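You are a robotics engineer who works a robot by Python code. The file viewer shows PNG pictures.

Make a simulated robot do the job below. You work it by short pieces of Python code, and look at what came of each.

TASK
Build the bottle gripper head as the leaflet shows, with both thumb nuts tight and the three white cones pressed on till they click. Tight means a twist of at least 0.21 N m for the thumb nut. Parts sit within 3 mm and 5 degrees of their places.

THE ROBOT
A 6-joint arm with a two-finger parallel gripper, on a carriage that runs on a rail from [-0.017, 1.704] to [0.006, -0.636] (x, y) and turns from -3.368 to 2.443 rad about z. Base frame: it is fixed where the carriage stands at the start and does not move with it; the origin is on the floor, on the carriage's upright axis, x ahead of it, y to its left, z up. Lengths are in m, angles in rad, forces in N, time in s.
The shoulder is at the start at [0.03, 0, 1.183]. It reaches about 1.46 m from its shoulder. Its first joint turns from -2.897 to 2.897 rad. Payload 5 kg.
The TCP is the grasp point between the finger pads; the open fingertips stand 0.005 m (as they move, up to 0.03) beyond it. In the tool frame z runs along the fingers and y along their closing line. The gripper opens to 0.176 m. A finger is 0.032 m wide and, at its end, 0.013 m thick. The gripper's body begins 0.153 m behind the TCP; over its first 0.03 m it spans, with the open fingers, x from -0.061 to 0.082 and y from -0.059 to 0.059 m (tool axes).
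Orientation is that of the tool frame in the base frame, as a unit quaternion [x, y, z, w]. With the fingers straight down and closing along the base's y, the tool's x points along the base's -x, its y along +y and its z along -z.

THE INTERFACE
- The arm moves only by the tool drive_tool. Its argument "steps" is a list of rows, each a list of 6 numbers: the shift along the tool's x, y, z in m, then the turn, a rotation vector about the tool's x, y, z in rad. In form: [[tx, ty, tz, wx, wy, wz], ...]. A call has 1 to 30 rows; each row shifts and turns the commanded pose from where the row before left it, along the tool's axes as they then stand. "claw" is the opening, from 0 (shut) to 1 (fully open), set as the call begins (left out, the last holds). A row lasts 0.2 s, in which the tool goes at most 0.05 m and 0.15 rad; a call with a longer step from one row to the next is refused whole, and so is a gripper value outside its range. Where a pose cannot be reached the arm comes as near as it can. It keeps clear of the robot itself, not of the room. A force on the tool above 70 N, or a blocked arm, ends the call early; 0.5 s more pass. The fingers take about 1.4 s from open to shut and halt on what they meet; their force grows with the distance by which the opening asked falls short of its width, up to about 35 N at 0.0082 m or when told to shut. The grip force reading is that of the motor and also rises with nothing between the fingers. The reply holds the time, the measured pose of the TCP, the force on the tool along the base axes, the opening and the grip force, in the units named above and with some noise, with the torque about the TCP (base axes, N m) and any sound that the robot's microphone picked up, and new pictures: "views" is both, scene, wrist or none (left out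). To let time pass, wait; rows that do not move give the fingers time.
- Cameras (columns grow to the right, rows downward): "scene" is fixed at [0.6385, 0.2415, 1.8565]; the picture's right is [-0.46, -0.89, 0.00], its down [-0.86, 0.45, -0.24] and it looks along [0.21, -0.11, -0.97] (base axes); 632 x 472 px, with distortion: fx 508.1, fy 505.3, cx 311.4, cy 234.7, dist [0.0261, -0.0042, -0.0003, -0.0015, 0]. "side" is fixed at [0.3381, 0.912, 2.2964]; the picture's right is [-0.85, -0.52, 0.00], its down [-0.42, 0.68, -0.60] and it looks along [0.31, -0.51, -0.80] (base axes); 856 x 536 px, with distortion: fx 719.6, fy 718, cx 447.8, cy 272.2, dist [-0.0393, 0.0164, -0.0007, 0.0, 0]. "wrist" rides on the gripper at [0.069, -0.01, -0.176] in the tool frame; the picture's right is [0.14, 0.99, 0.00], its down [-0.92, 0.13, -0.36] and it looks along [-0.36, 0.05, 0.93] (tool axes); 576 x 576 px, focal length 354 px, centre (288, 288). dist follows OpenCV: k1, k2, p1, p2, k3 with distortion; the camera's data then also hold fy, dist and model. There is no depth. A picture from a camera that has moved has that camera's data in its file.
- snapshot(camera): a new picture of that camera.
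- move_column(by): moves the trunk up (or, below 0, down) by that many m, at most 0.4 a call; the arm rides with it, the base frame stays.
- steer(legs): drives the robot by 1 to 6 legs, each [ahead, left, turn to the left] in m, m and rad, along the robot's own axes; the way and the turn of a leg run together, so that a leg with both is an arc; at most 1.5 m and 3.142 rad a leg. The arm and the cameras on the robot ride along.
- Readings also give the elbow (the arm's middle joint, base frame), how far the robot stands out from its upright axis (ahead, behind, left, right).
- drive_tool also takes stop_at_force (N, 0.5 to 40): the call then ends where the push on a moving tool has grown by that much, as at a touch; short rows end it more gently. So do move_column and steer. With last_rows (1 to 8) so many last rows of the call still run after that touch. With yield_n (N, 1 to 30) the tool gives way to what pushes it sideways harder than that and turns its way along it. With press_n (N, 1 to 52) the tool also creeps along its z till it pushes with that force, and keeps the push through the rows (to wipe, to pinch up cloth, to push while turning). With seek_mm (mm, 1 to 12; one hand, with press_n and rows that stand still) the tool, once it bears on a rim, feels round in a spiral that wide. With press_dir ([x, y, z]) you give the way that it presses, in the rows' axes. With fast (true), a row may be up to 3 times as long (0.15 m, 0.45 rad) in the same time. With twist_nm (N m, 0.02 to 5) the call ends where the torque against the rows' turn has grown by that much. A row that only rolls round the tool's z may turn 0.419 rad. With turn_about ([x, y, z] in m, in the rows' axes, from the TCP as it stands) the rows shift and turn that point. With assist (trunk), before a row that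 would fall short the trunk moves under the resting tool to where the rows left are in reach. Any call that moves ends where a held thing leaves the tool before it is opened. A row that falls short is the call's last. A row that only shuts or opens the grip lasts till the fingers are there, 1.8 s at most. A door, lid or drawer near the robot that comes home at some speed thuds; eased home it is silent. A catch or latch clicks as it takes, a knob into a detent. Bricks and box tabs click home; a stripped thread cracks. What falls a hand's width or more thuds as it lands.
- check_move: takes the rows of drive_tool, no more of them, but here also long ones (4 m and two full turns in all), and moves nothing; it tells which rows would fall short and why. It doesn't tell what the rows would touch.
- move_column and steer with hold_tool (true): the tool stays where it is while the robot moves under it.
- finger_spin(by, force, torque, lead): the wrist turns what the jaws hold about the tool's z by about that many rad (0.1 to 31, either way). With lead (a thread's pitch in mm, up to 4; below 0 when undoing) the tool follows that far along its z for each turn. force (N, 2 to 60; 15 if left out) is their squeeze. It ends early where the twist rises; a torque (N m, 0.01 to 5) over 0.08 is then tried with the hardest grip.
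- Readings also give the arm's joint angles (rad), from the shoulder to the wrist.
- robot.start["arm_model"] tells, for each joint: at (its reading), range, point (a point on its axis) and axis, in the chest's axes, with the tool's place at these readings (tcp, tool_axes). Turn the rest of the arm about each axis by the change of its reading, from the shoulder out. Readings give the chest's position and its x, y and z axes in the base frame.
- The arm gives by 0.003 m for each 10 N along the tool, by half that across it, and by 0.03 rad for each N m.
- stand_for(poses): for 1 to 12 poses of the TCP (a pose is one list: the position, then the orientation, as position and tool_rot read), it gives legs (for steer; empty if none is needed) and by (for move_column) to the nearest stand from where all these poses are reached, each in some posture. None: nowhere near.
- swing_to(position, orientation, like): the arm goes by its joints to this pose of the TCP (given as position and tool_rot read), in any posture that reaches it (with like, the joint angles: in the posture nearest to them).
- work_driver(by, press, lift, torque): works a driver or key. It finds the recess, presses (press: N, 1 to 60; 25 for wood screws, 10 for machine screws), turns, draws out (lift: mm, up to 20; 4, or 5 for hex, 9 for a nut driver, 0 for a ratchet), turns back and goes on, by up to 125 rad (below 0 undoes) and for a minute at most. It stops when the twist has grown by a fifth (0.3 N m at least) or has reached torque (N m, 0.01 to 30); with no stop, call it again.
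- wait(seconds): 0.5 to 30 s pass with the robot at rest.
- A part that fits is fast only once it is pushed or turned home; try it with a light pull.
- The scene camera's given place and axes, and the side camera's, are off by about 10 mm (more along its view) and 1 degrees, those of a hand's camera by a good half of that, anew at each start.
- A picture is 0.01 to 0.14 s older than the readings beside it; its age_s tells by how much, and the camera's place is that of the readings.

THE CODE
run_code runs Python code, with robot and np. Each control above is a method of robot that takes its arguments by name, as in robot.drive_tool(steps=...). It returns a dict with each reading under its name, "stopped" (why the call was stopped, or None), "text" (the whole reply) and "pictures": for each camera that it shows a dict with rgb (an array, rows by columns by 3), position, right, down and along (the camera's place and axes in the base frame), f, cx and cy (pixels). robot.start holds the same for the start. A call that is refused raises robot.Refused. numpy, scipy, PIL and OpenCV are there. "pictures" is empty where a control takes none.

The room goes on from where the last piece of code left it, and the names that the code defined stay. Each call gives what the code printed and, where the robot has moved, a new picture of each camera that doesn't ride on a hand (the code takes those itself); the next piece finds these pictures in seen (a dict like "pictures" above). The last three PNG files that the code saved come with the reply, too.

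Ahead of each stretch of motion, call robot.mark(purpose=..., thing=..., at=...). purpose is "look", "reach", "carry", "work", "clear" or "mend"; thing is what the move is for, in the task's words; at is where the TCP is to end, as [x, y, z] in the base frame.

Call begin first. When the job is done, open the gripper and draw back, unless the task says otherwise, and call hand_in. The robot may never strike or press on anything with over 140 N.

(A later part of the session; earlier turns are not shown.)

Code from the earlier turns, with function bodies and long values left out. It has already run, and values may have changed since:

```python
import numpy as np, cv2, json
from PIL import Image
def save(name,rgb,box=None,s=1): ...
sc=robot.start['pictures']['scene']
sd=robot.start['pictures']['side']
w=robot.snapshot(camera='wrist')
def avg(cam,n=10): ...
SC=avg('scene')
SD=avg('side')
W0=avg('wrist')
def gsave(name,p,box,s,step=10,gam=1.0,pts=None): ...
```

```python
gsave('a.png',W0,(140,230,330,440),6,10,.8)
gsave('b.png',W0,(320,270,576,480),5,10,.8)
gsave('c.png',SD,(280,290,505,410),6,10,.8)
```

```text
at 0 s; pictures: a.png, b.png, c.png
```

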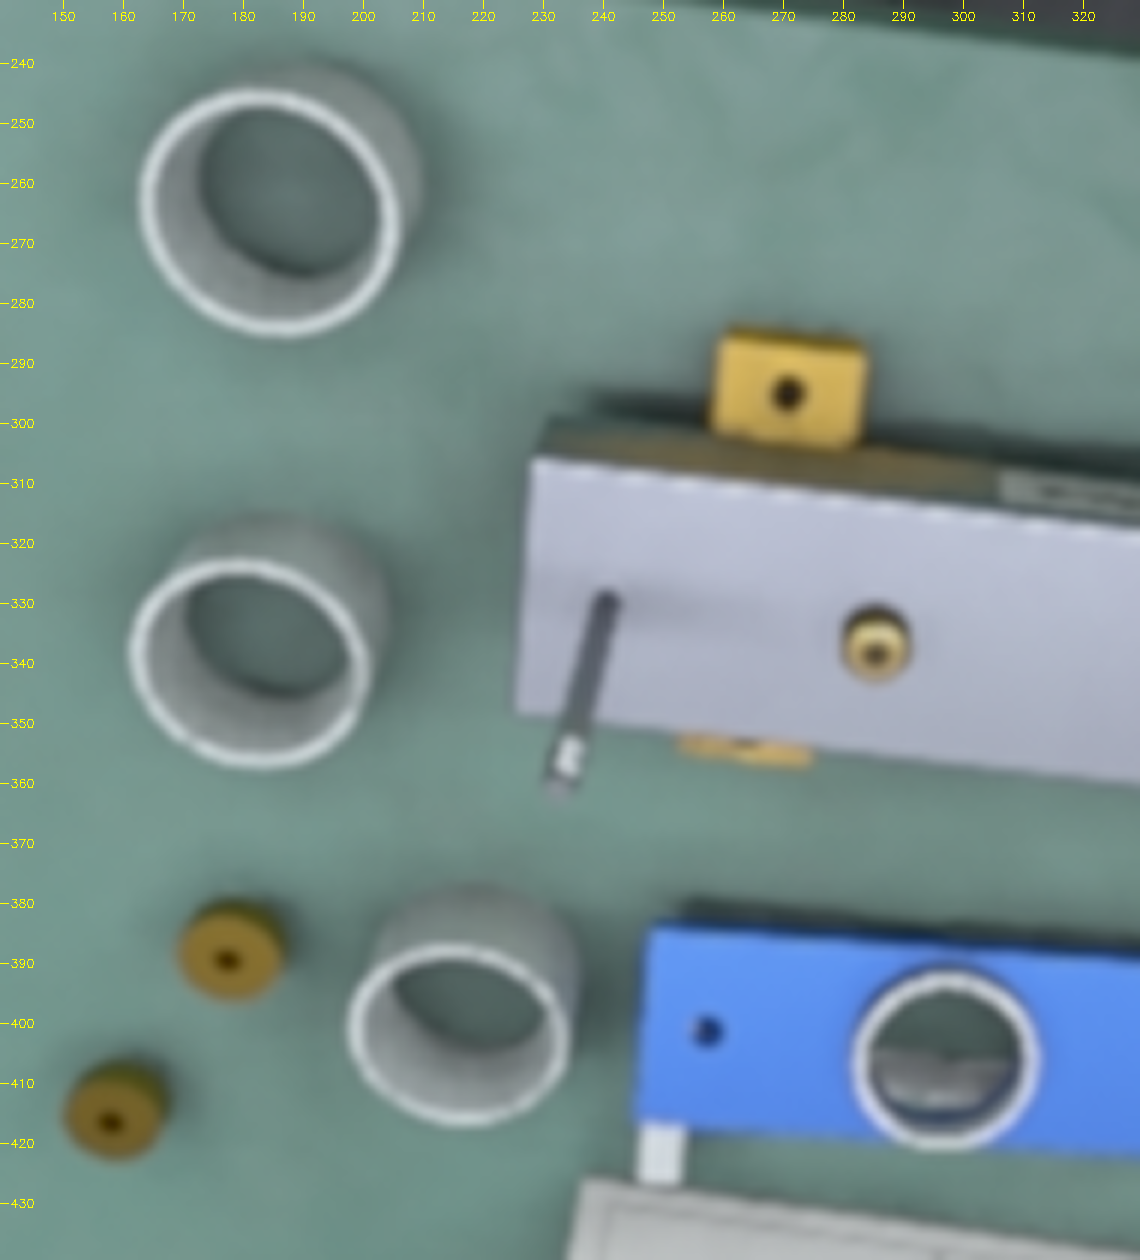

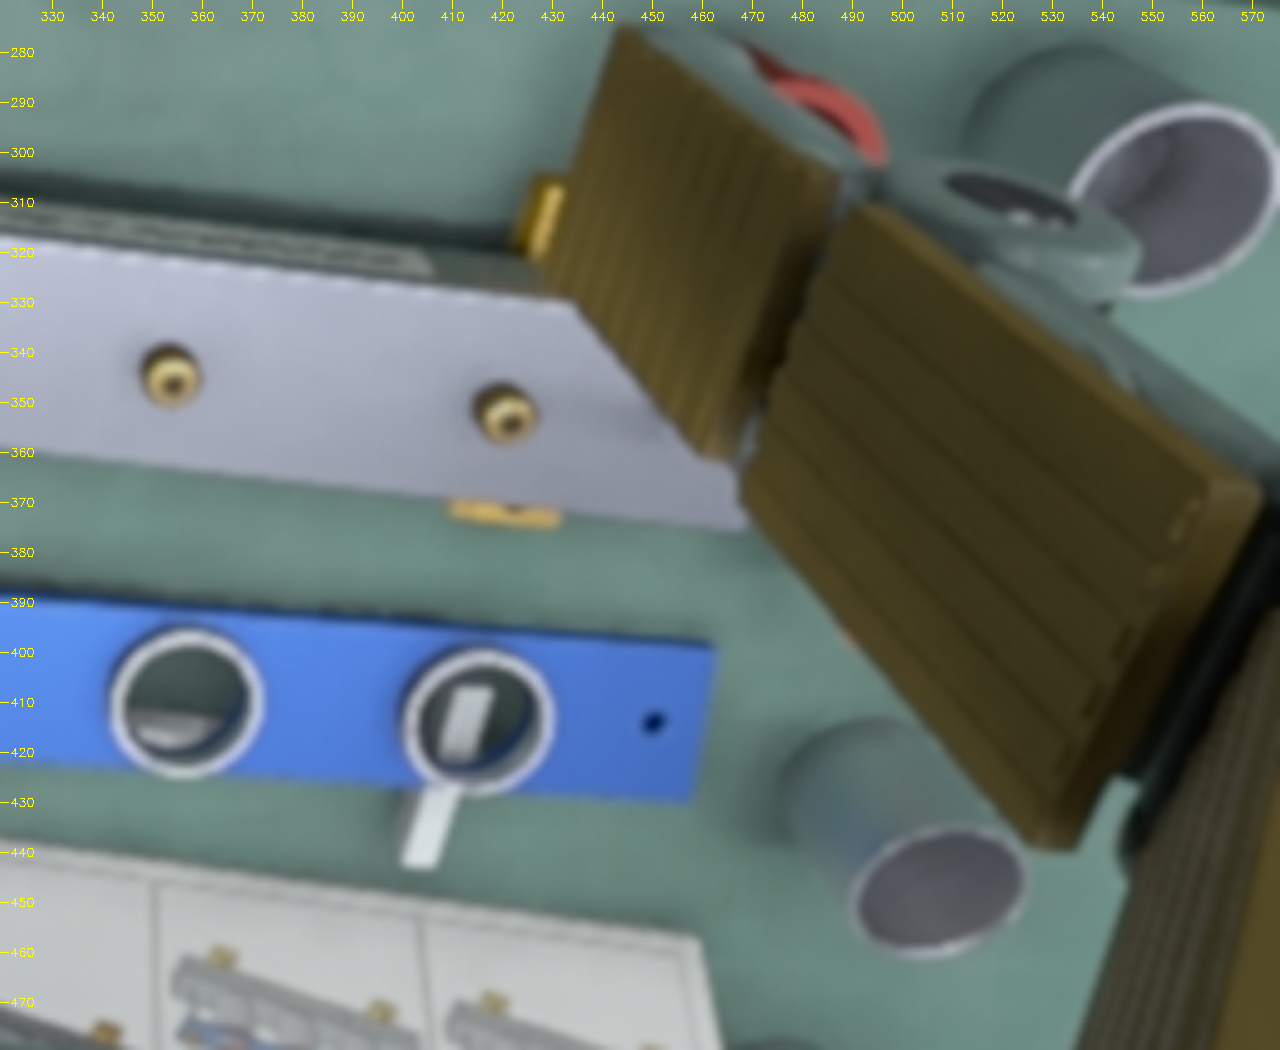

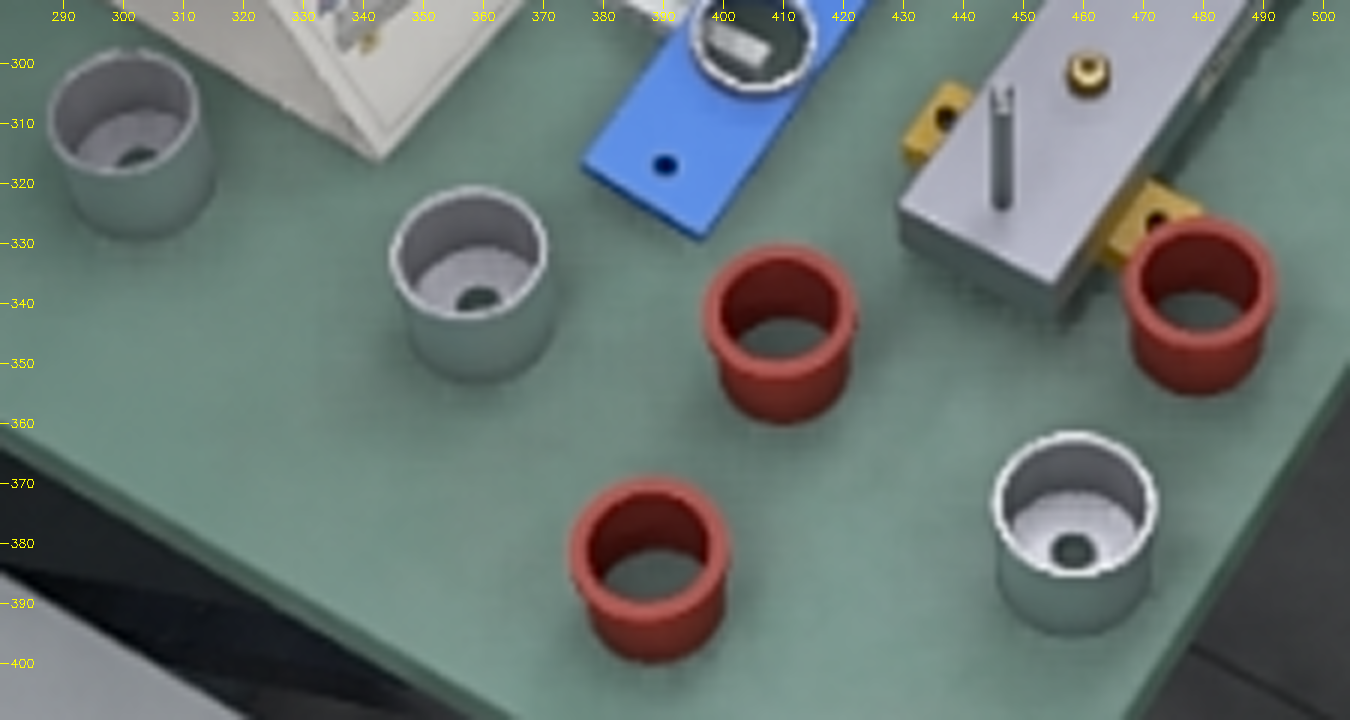

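```python
from scipy.spatial.transform import Rotation as Rot
from scipy.optimize import least_squares
def camof(p):
    R=np.array([p['right'],p['down'],p['along']],float).T
    u,s,vt=np.linalg.svd(R); R=u@vt
    return dict(R=R,t=np.array(p['position'],float),fx=p['f'],fy=p.get('fy',p['f']),cx=p['cx'],cy=p['cy'],d=np.array(p.get('dist',np.zeros(5)),float))
OFF=0.5
def proj(c,X):
    X=np.atleast_2d(X); q=(X-c['t'])@c['R']; x=q[:,0]/q[:,2]; y=q[:,1]/q[:,2]
    k1,k2,p1,p2,k3=c['d']; r2=x*x+y*y; k=1+k1*r2+k2*r2*r2+k3*r2**3
    xd=x*k+2*p1*x*y+p2*(r2+2*x*x); yd=y*k+p1*(r2+2*y*y)+2*p2*x*y
    return np.c_[c['fx']*xd+c['cx']-OFF,c['fy']*yd+c['cy']-OFF]
def ray(c,uv):
    uv=np.atleast_2d(np.array(uv,float))+OFF
    K=np.array([[c['fx'],0,c['cx']],[0,c['fy'],c['cy']],[0,0,1]])
    n=cv2.undistortPoints(uv.reshape(-1,1,2),K,c['d']).reshape(-1,2)
    d=np.c_[n,np.ones(len(n))]@c['R'].T
    return d/np.linalg.norm(d,axis=1)[:,None]
def onz(c,uv,z):
    d=ray(c,uv); return c['t']+d*((z-c['t'][2])/d[:,2])[:,None]
def tri(l):
    A=np.zeros((3,3));b=np.zeros(3)
    for c,uv in l:
        d=ray(c,uv)[0]; M=np.eye(3)-np.outer(d,d); A+=M;b+=M@c['t']
    return np.linalg.solve(A,b)
def Z(x0,y0,s,d): return {k:np.array([x0+v[0]/s-.5,y0+v[1]/s-.5]) for k,v in d.items()}
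oS={**Z(235,160,8,dict(hL=(184,380),pFL=(70,319),pNL=(181,511),cL=(406,256),cM=(742,72),bFL=(412,657),bNL=(547,899),nL=(786,603),nM=(1138,418),fFL=(592,525),fNL=(773,851),S1=(159,728),S2=(741,1017),sL=(553,664))),
 **Z(345,65,7,dict(N2=(697,95),N1=(712,297),K1=(529,354),K2=(882,562),K3=(1097,902),hR=(346,472),pFR=(353,367),pNR=(441,524),cR=(167,571),bFR=(709,658),bNR=(832,850),nR=(528,873),fFR=(497,736),fNR=(664,1007),sR=(795,683))),
 **Z(140,120,5,dict(C1=(149,157),C2=(352,455),C3=(701,986),S3=(339,816),lBL=(374,294)))}
oD={**Z(365,195,8,dict(hR=(749,214),hL=(207,980),pFR=(705,133),pNR=(850,222),pFL=(96,978),pNL=(257,1074),cR=(654,343),cM=(495,568),cL=(325,806))),
 **Z(420,165,7,dict(N2=(350,75),N1=(446,186),K1=(347,266),K2=(676,274),K3=(963,405),bFR=(607,375),bNR=(768,450),bFL=(69,1112),bNL=(251,1205),nR=(575,549),nM=(437,746),nL=(290,952),fFR=(490,510),fNR=(724,616),fFL=(124,1011),sR=(676,299),sL=(189,980),lBR=(145,303))),
 **Z(280,290,6,dict(C1=(124,111),C2=(469,252),C3=(1075,504),S1=(780,309),S2=(1200,281),S3=(650,547),lBL=(379,163)))}
oS.update(Z(345,65,7,dict(lBR=(302,265))))
oS.update(Z(150,0,6,dict(lTL=(13,307)))); oD.update(Z(265,100,5,dict(lTL=(53,605))))
oW={**Z(140,230,6,dict(K3=(270,212),K2=(249,664),K1=(459,1034),N1=(227,960),N2=(111,1123),hR=(707,1031),cR=(946,1061),nR=(876,654),fNR=(788,393),bNR=(532,457),bFR=(515,712),pNR=(650,926),sR=(560,785),lBR=(583,1178))),
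 **Z(320,270,5,dict(nM=(173,385),nL=(511,423),cM=(186,704),cL=(478,722),hL=(653,722),pNL=(716,646),pFL=(692,804),C2=(939,893),C3=(1174,198),lBL=(700,938)))}
cS0,cD0,cW0=camof(SC),camof(SD),camof(W0)
obs=[oS,oD,oW]; c0=[cS0,cD0,cW0]
names=[k for k in oS if sum(k in o for o in obs)>=2]
X0=np.array([tri([(c,o[k]) for c,o in zip(c0,obs) if k in o]) for k in names])
def pert(c,v):
    c=dict(c); c['t']=c['t']+v[:3]; c['R']=Rot.from_rotvec(v[3:6]).as_matrix()@c['R']; return c
level=[['bFL','bNL','bFR','bNR'],['nL','nM','nR'],['K1','K2','K3'],['C1','C2','C3'],['S1','S2','S3'],['N1','N2'],['sL','sR'],['fFL','fFR','fNR']]
def res(v):
    cs=[pert(c,v[6*i:6*i+6]) for i,c in enumerate(c0)]
    X=dict(zip(names,v[18:].reshape(-1,3))); r=[]
    for c,o in zip(cs,obs):
        ks=[k for k in names if k in o]
        r+=list(((proj(c,np.array([X[k] for k in ks]))-np.array([o[k] for k in ks]))/0.3).ravel())
    for i,s in enumerate([1,1,.55]):
        r+=list(v[6*i:6*i+3]/(.007*s))+list(v[6*i+3:6*i+6]/(.011*s))
    for g in level:
        z=np.array([X[k][2] for k in g]); r+=list((z-z.mean())/.0003)
    return np.array(r)
sol=least_squares(res,np.r_[np.zeros(18),X0.ravel()],x_scale=0.01)
v=sol.x; print(v[:18].reshape(3,6).round(4), np.sqrt(np.mean(sol.fun**2)))
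cS,cD,cW=[pert(c,v[6*i:6*i+6]) for i,c in enumerate(c0)]
P=dict(zip(names,v[18:].reshape(-1,3)))
np.set_printoptions(suppress=True,precision=4,linewidth=150)
for k in names: print(k,P[k],[np.round(proj(c,P[k])[0]-o[k],1) for c,o in zip([cS,cD,cW],obs) if k in o])
```

```text
[[-0.0014 -0.0036  0.0016 -0.0043  0.0117 -0.0066]
 [-0.0026  0.0013 -0.0014  0.0111  0.0006 -0.0015]
 [ 0.0012  0.0007 -0.      0.0001 -0.0028  0.0004]] 0.43019211554616715
hL [0.9522 0.1887 0.8202] [array([ 0.1, -0.1]), array([-0. ,  0.1]), array([0.1, 0. ])]
pFL [0.9791 0.2084 0.8273] [array([ 0. , -0.1]), array([-0.2, -0.2]), array([ 0.1, -0.2])]
pNL [0.9227 0.2052 0.8131] [array([ 0. , -0.3]), array([0.2, 0.3]), array([0.1, 0. ])]
cL [0.9527 0.122  0.8304] [array([ 0.1, -0.1]), array([0. , 0.1]), array([0., 0.])]
cM [0.956  0.0196 0.8341] [array([ 0., -0.]), array([-0., -0.]), array([ 0. , -0.1])]
bFL [0.8501 0.1717 0.8523] [array([ 0.2, -0.1]), array([-0.1,  0.3])]
bNL [0.7791 0.1705 0.8523] [array([ 0.1, -0. ]), array([-0.1,  0.1])]
nL [0.8165 0.083  0.8637] [array([ 0.1, -0.1]), array([-0.1, -0. ]), array([ 0.1, -0.1])]
nM [ 0.8177 -0.0192  0.8637] [array([ 0.1, -0.1]), array([-0.2, -0.2]), array([ 0.1, -0.2])]
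fFL [0.8657 0.1122 0.825 ] [array([ 0.1, -0.1]), array([0. , 0.1])]
S1 [0.8627 0.237  0.8552] [array([-0., -0.]), array([ 0., -0.])]
S2 [0.7303 0.142  0.8552] [array([-0. , -0.1]), array([0.1, 0.1])]
sL [0.8154 0.1498 0.9351] [array([-0.1,  0.3]), array([-0.1, -0.5])]
N2 [ 1.0285 -0.3189  0.8216] [array([-0.1,  0. ]), array([-0. , -0.2]), array([ 0. , -0.1])]
N1 [ 0.9655 -0.2866  0.8216] [array([-0. , -0.1]), array([ 0. , -0.2]), array([ 0.1, -0.1])]
K1 [ 0.9705 -0.2182  0.836 ] [array([-0.1,  0.1]), array([0.1, 0.1]), array([-0.1,  0.1])]
K2 [ 0.86   -0.2797  0.836 ] [array([ 0.1, -0.1]), array([0. , 0.3]), array([0., 0.])]
K3 [ 0.736  -0.2786  0.836 ] [array([ 0. , -0.1]), array([0.1, 0.2]), array([-0. ,  0.1])]
hR [ 0.964  -0.1498  0.8307] [array([-0. ,  0.1]), array([0. , 0.1]), array([-0.1,  0.1])]
pFR [ 0.991  -0.1661  0.8397] [array([-0., -0.]), array([0., 0.])]
pNR [ 0.9368 -0.1697  0.8232] [array([-0.1,  0.4]), array([-0. ,  0.1]), array([-0.3,  0.2])]
cR [ 0.9593 -0.0823  0.8373] [array([-0. , -0.1]), array([ 0.1, -0. ]), array([ 0., -0.])]
bFR [ 0.8539 -0.2087  0.8523] [array([0.1, 0. ]), array([-0.5, -0. ]), array([-0. , -0.3])]
bNR [ 0.784  -0.2096  0.8521] [array([0.3, 0.3]), array([ 0.3, -0.2]), array([0.2, 0.4])]
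nR [ 0.8186 -0.1215  0.8637] [array([-0. , -0.1]), array([-0. ,  0.1]), array([-0. , -0.1])]
fFR [ 0.8681 -0.1496  0.825 ] [array([0., 0.]), array([-0.1, -0. ])]
fNR [ 0.7696 -0.1506  0.8249] [array([ 0.2, -0.1]), array([-0.1,  0. ]), array([ 0.1, -0. ])]
sR [ 0.8188 -0.1884  0.9353] [array([-0.2,  0.1]), array([0. , 0.1]), array([-0.2, -0. ])]
C1 [1.1349 0.2988 0.8588] [array([0., 0.]), array([-0.,  0.])]
C2 [0.9786 0.28   0.8588] [array([-0.1,  0. ]), array([ 0.2, -0.1]), array([0. , 0.1])]
C3 [0.7207 0.252  0.8589] [array([-0.1,  0.1]), array([0., 0.]), array([-0.1,  0. ])]
S3 [0.8474 0.3481 0.8552] [array([-0.1, -0. ]), array([ 0.1, -0. ])]
lBL [1.0561 0.2433 0.8109] [array([-0.4,  0.3]), array([ 0.3, -0.1]), array([-0.3,  0.1])]
lBR [ 1.0397 -0.1807  0.8108] [array([-0.,  0.]), array([-0. , -0.2]), array([ 0. , -0.1])]
lTL [1.2091 0.2362 1.0741] [array([0. , 0.1]), array([-0.1, -0.1])]
at 0 s; pictures: none, as the robot has not moved
```

```python
from scipy.ndimage import map_coordinates, gaussian_filter
def circ(C,r,n=(0,0,1),N=72):
    n=np.array(n,float); n/=np.linalg.norm(n); a=np.cross(n,[0,1,0]); a/=np.linalg.norm(a); b=np.cross(n,a)
    t=np.arange(N)*2*np.pi/N
    return np.array(C)+r*(np.outer(np.cos(t),a)+np.outer(np.sin(t),b))
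def samp(img,uv):
    sh=uv.shape[:-1]; uv=uv.reshape(-1,2)
    if img.ndim==2: return map_coordinates(img,[uv[:,1],uv[:,0]],order=3,mode='nearest').reshape(sh)
    return np.stack([map_coordinates(img[...,i],[uv[:,1],uv[:,0]],order=3,mode='nearest') for i in range(3)],-1).reshape(sh+(3,))
def radprof(p,c,C,n=(0,0,1),rs=np.arange(0.004,0.036,0.0005)):
    return np.array([np.median(samp(p['rgb'],proj(c,circ(C,r,n))),0) for r in rs]),rs
import matplotlib
```

```text
Traceback (most recent call last):
  File "code7", line 13, in <module>
    import matplotlib
ModuleNotFoundError: No module named 'matplotlib'
at 0 s; pictures: none, as the robot has not moved
```

```python
def ortho(p,c,C,half=0.045,res=0.00025,ax=None,gam=0.8,rings=()):
    hx,hy=(half,half) if np.isscalar(half) else half
    a,b=(np.array([0,-1.,0]),np.array([-1.,0,0])) if ax is None else ax
    u=np.arange(-hx,hx,res); v=np.arange(-hy,hy,res); U,V=np.meshgrid(u,v)
    X=np.array(C)+U[...,None]*a+V[...,None]*b
    uv=proj(c,X.reshape(-1,3)).reshape(U.shape+(2,)).astype(np.float32)
    im=cv2.remap(np.asarray(p['rgb'],np.float32),uv[...,0],uv[...,1],cv2.INTER_CUBIC)
    im=np.ascontiguousarray((255*(np.clip(im,0,255)/255)**gam).astype(np.uint8))
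    for r in rings:
        for t in np.arange(0,6.283,0.2618/2):
            cv2.circle(im,(int(round((hx+r*np.cos(t))/res)),int(round((hy+r*np.sin(t))/res))),1,(0,255,0),-1)
    cv2.drawMarker(im,(int(hx/res),int(hy/res)),(0,255,0),0,8)
    return im
def tile(name,rows): Image.fromarray(np.vstack([np.hstack(r) for r in rows])).save(name)
tile('a.png',[[ortho(p,c,P[k],rings=[.02,.025,.03]) for k in ['C3','S1','K3','nM']] for p,c in [(SC,cS),(SD,cD),(W0,cW)]])
gsave('b.png',SD,(530,20,700,250),5,10,.6)
gsave('c.png',SC,(460,120,632,290),6,10,.7)
```

```text
at 0 s; pictures: a.png, b.png, c.png
```

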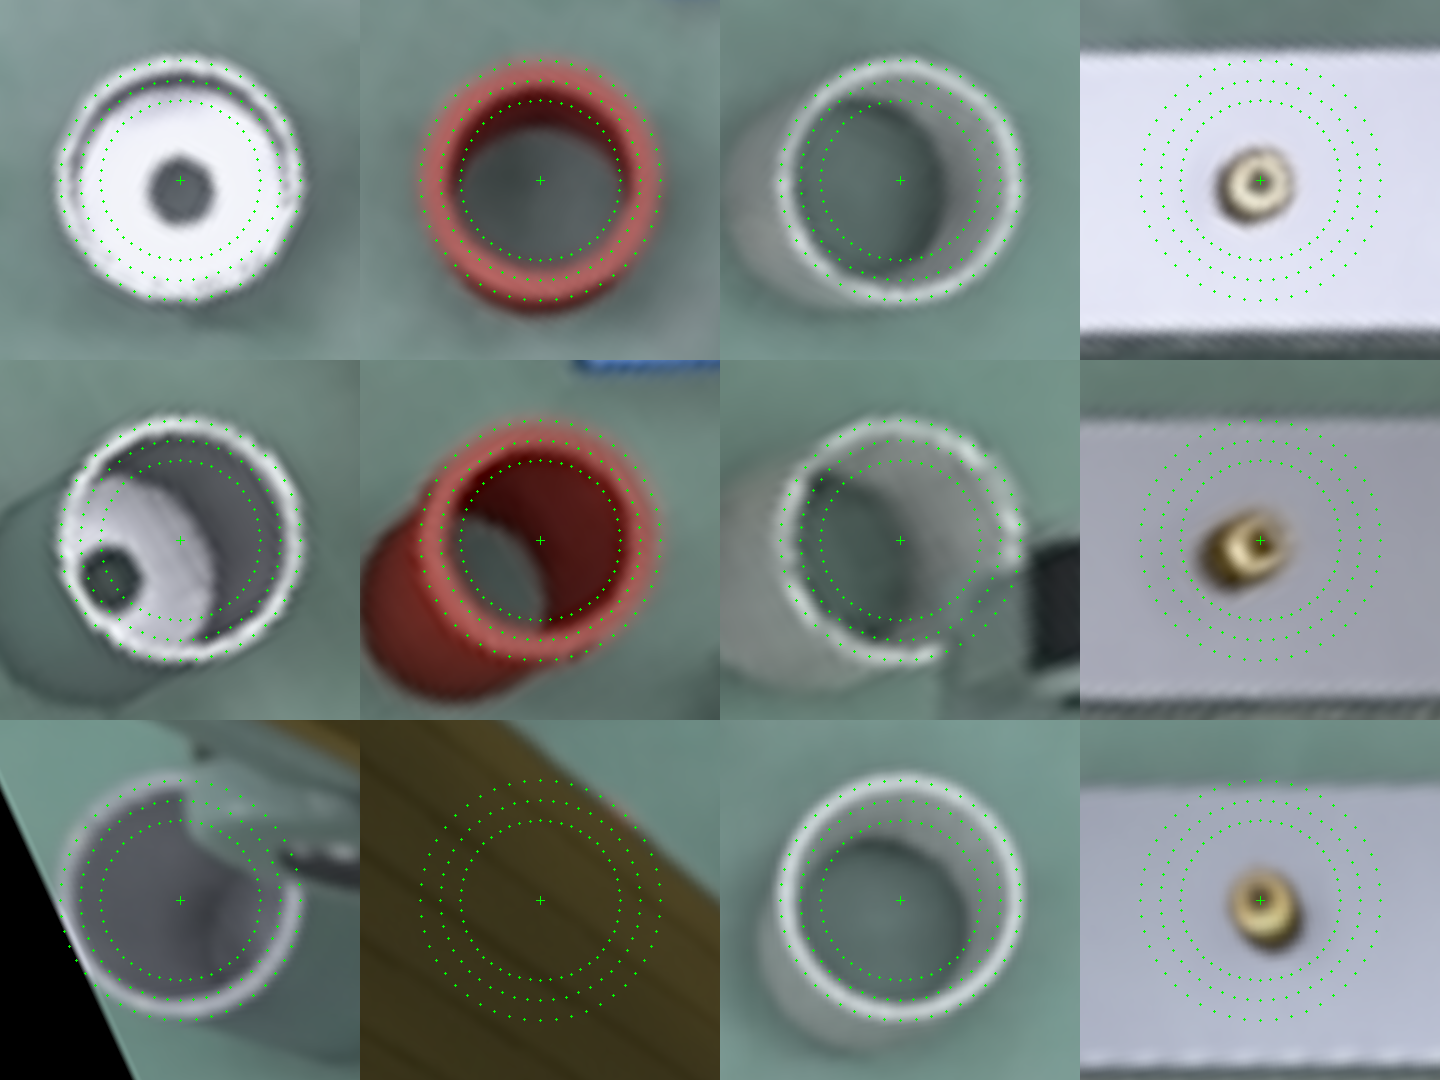

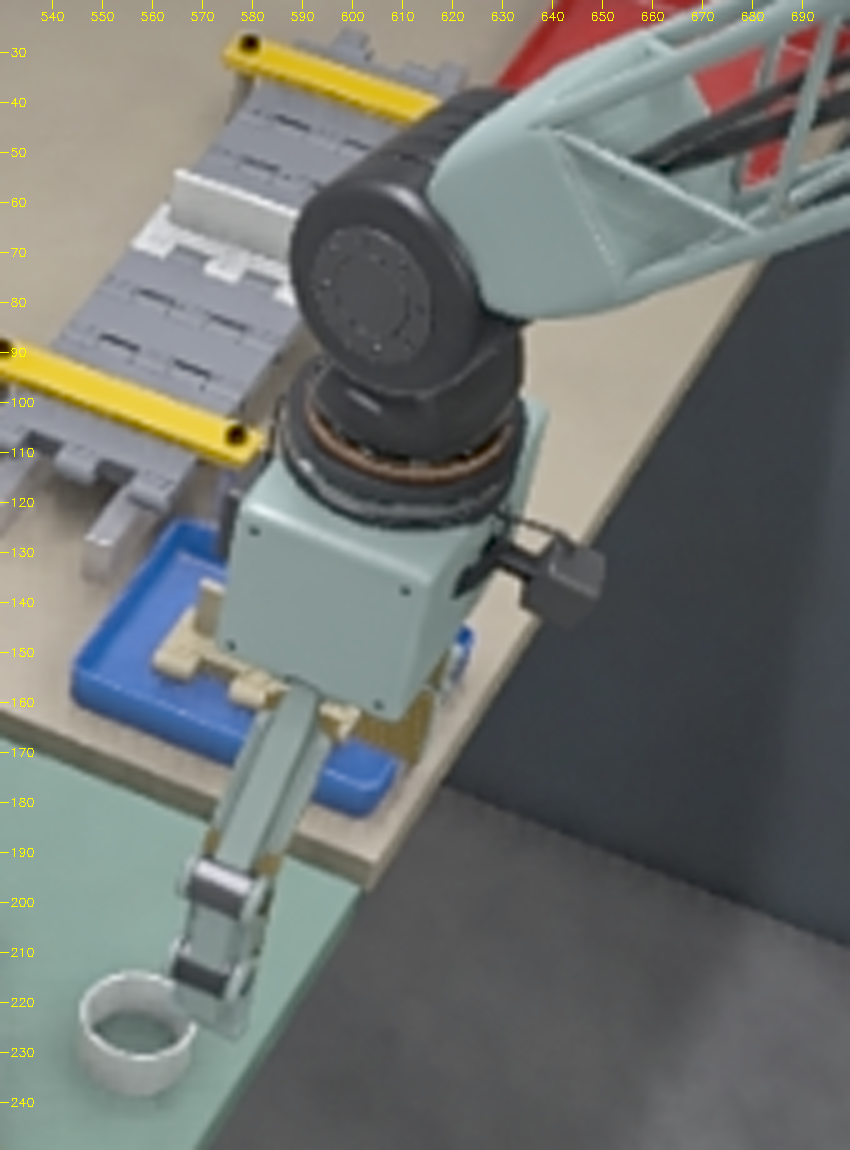

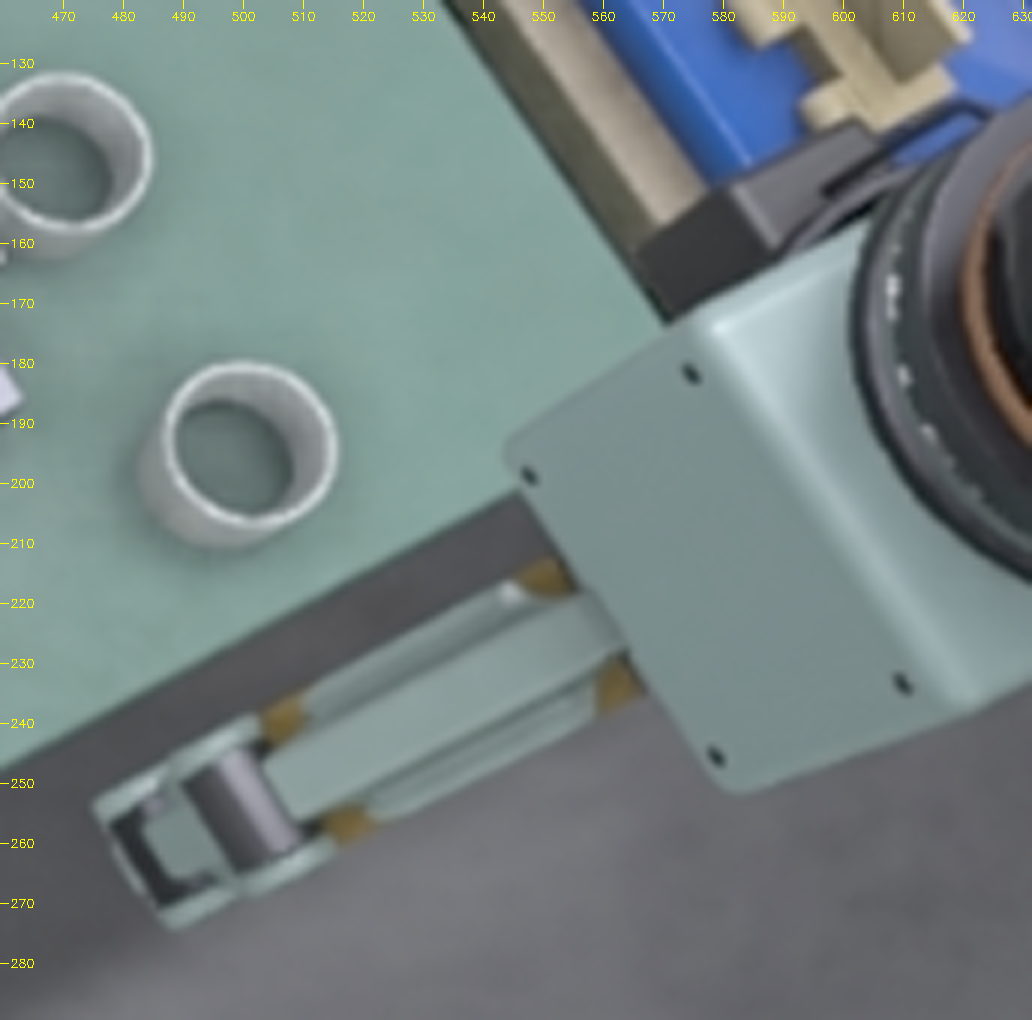

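```python
st=robot.start
def pose(r): return np.array(r['position'],float),Rot.from_quat(r['tool_rot']).as_matrix()
p0,R0=pose(st)
def totool(X,p=p0,R=R0): return (np.array(X)-p)@R
def onplane(c,uv,pt,n):
    d=ray(c,uv); return c['t']+d*(((np.array(pt)-c['t'])@n)/(d@n))[:,None]
print('cam in tool',totool(cW0['t']),R0.T@cW0['R'])
for nm,uv in Z(320,270,5,dict(tipn=(622,25),tipf=(535,262),dn=(840,178),df=(715,462),pn=(862,200),pf=(738,480))).items():
    print(nm,totool(onplane(cW,uv,p0+R0[:,1]*.088,R0[:,1])[0]))
a=Z(460,120,6,dict(s1=(691,374),s2=(529,476),s3=(716,757),s4=(902,683),j1=(243,815),j2=(140,855)))
b=Z(530,20,5,dict(s1=(254,530),s2=(231,645),s3=(378,705),s4=(405,591),j1=(220,890),j2=(202,972)))
for k in a: print(k,totool(tri([(cS,a[k]),(cD,b[k])])))
for nm,uv in Z(530,20,5,dict(t1=(195,1025),t2=(237,1040),j2=(202,972))).items(): print(nm, totool(onplane(cD,uv,p0+R0[:,1]*.101,R0[:,1])[0]))
# white bar
a={**Z(235,160,8,dict(w1=(255,42),w2=(290,24),w3=(398,298),w4=(433,280))),**Z(345,65,7,dict(w5=(242,314),w6=(273,298)))}
b=Z(365,195,8,dict(w1=(113,740),w2=(130,714),w3=(333,848),w4=(349,825),w5=(585,152),w6=(601,131)))
for k in a: print(k,tri([(cS,a[k]),(cD,b[k])]))
tile('a.png',[[ortho(p,c,[.98,0.02,.82],half=(.22,.06),res=.0003)] for p,c in [(SC,cS),(SD,cD),(W0,cW)]])
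rows=[]
for k,rr in [('C3',[.031]),('S1',[.027]),('K3',[.029])]:
    rows.append([ortho(SD,cD,[P[k][0],P[k][1],z],rings=rr) for z in [.80,.804,.808,.812]])
tile('b.png',rows)
gsave('c.png',W0,(0,0,576,576),2,50,.7)
```

```text
cam in tool [ 0.0687 -0.0106 -0.1764] [[ 0.1407 -0.9228 -0.3586]
 [ 0.9901  0.1312  0.0506]
 [ 0.0003 -0.3621  0.9321]]
tipn [0.0137 0.088  0.0151]
tipf [-0.0182  0.088   0.0177]
dn [ 0.0155  0.088  -0.0312]
df [-0.0162  0.088  -0.0289]
pn [ 0.0151  0.088  -0.0352]
pf [-0.0155  0.088  -0.0331]
s1 [-0.0301  0.0595 -0.222 ]
s2 [-0.0304  0.0592 -0.1619]
s3 [ 0.0317  0.0583 -0.1607]
s4 [ 0.0315  0.0582 -0.2201]
j1 [ 0.0009  0.1099 -0.0855]
j2 [-0.      0.1143 -0.039 ]
t1 [-0.0014  0.101   0.0088]
t2 [0.0178 0.101  0.0066]
j2 [-0.0029  0.101  -0.0243]
w1 [1.0288 0.1292 0.8188]
w2 [1.0292 0.1186 0.8196]
w3 [0.946  0.1285 0.8209]
w4 [0.947  0.1178 0.8192]
w5 [ 1.0293 -0.151   0.822 ]
w6 [ 1.0305 -0.1632  0.8199]
at 0 s; pictures: a.png, b.png, c.png
```

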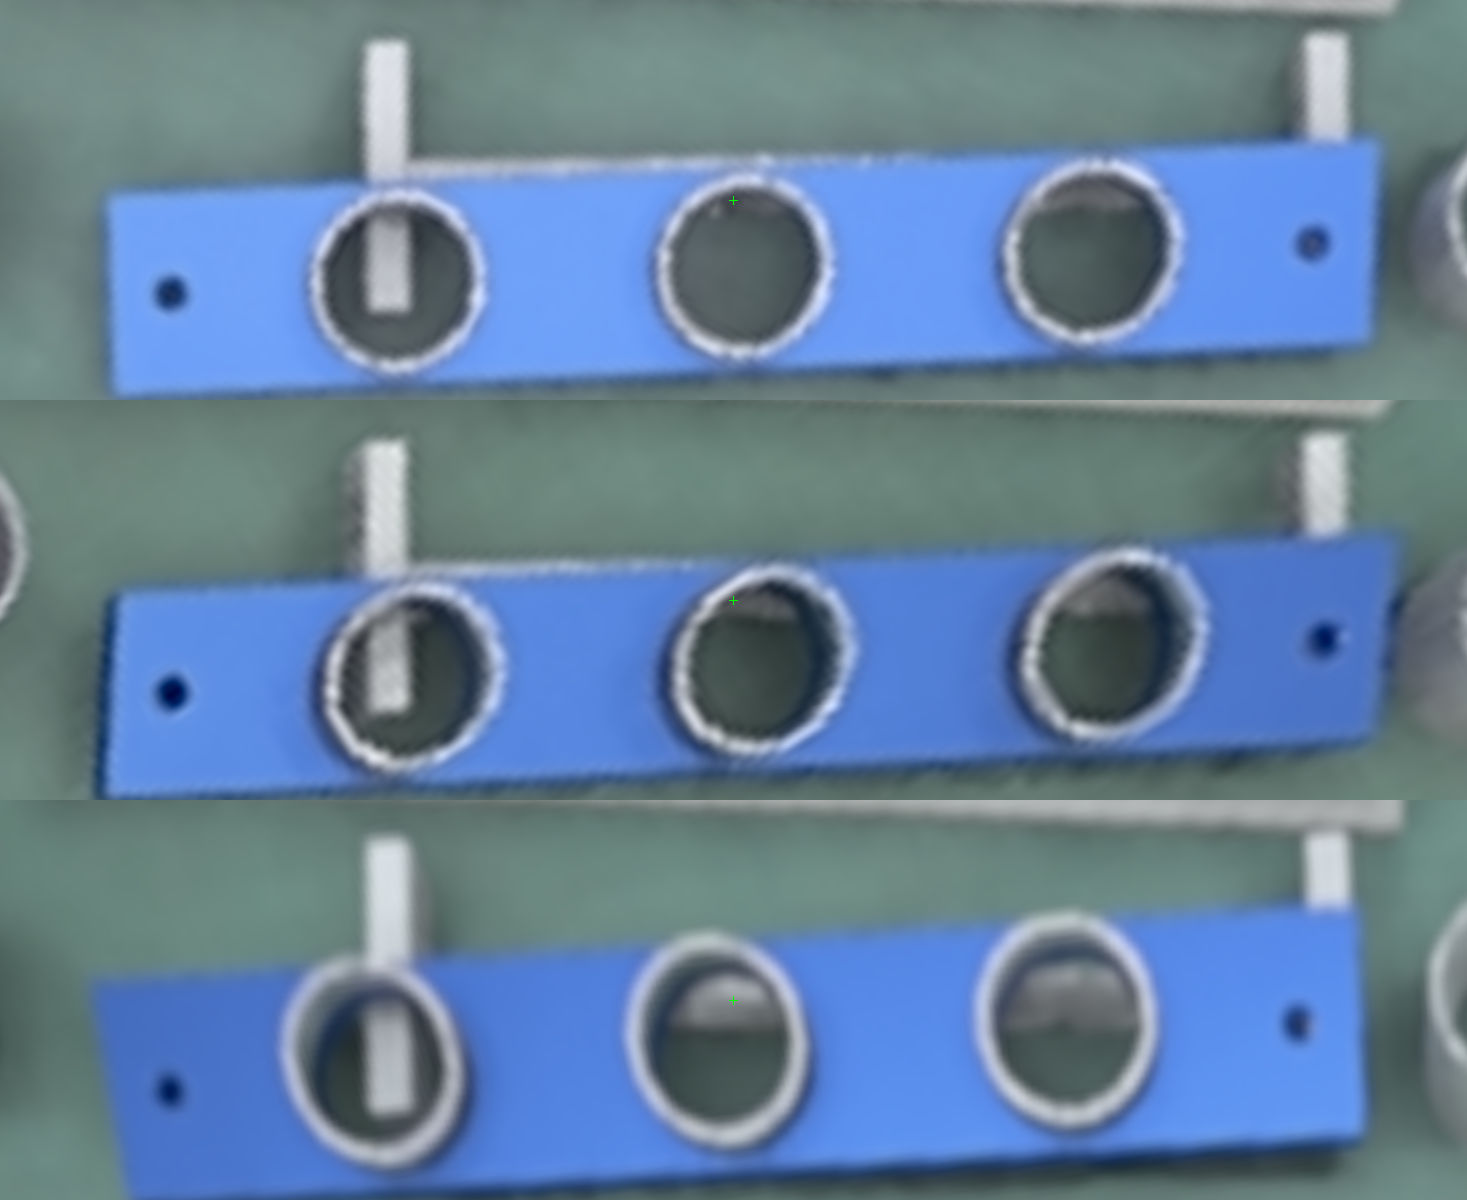

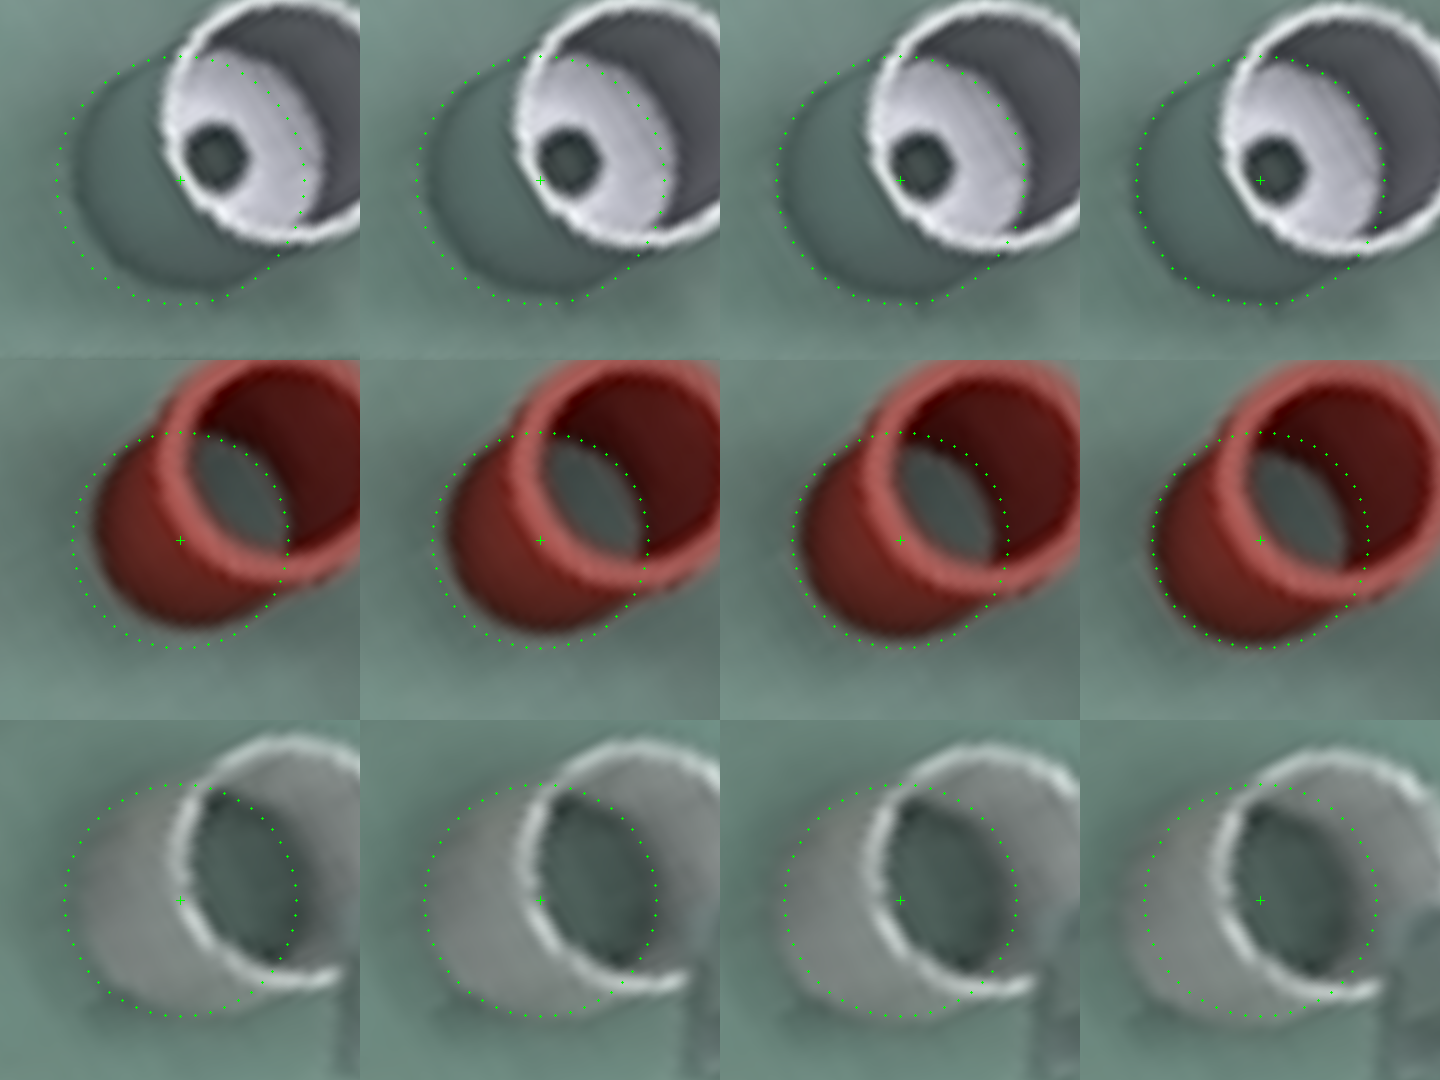

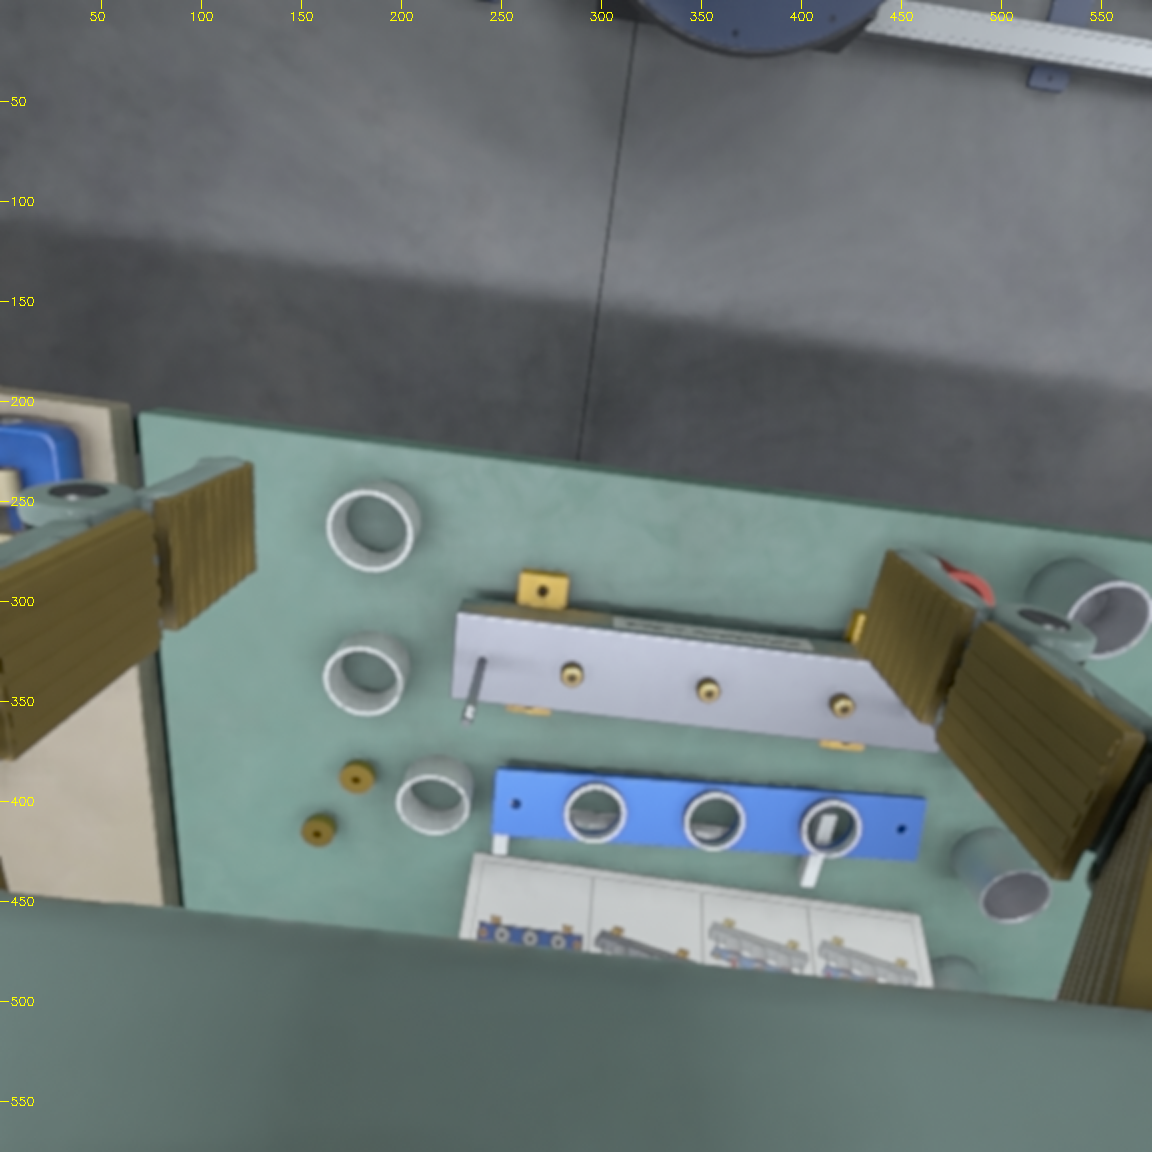

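```python
gsave('a.png',W0,(0,215,150,390),7,10,.6)
gsave('b.png',W0,(415,260,576,450),6,10,.6)
def Rtool(yaw,lean=0.0):
    # yaw: direction of the tool's x in the base plane; lean>0: wrist leans toward the tool's +x side
    x=np.array([np.cos(yaw),np.sin(yaw),0]); z=np.array([0,0,-1.]); y=np.cross(z,x)
    R=np.c_[x,y,z]
    return R@Rot.from_rotvec([0,-lean,0]).as_matrix()
def q(R): return list(Rot.from_matrix(R).as_quat())
print(Rtool(np.pi/2,.2))
for nm,pp,R in [('C1 vert',[1.135,.299,.87],Rtool(np.pi/2)),('C1 lean',[1.135,.299,.87],Rtool(np.radians(150),.3)),('C1 lean up',[1.10,.32,.97],Rtool(np.radians(150),.3)),('N2',[1.0285,-.319,.84],Rtool(np.pi/2)),('N2up',[1.0285,-.319,.97],Rtool(np.pi/2))]:
    r=robot.stand_for(poses=[list(pp)+q(R)]); print(nm,r['text'])
```

```text
[[ 0.      1.     -0.    ]
 [ 0.9801 -0.     -0.1987]
 [-0.1987  0.     -0.9801]]
C1 vert legs: None
by: None
C1 lean legs: [[-0.0015, 0.15, 0.0]]
by: 0.0
C1 lean up legs: [[-0.0016, 0.1596, 0.0]]
by: 0.0
N2 legs: [[0.0014, -0.1404, 0.0]]
by: 0.0
N2up legs: [[0.0014, -0.1404, 0.0]]
by: 0.0
at 0 s; pictures: scene, side, a.png, b.png
```

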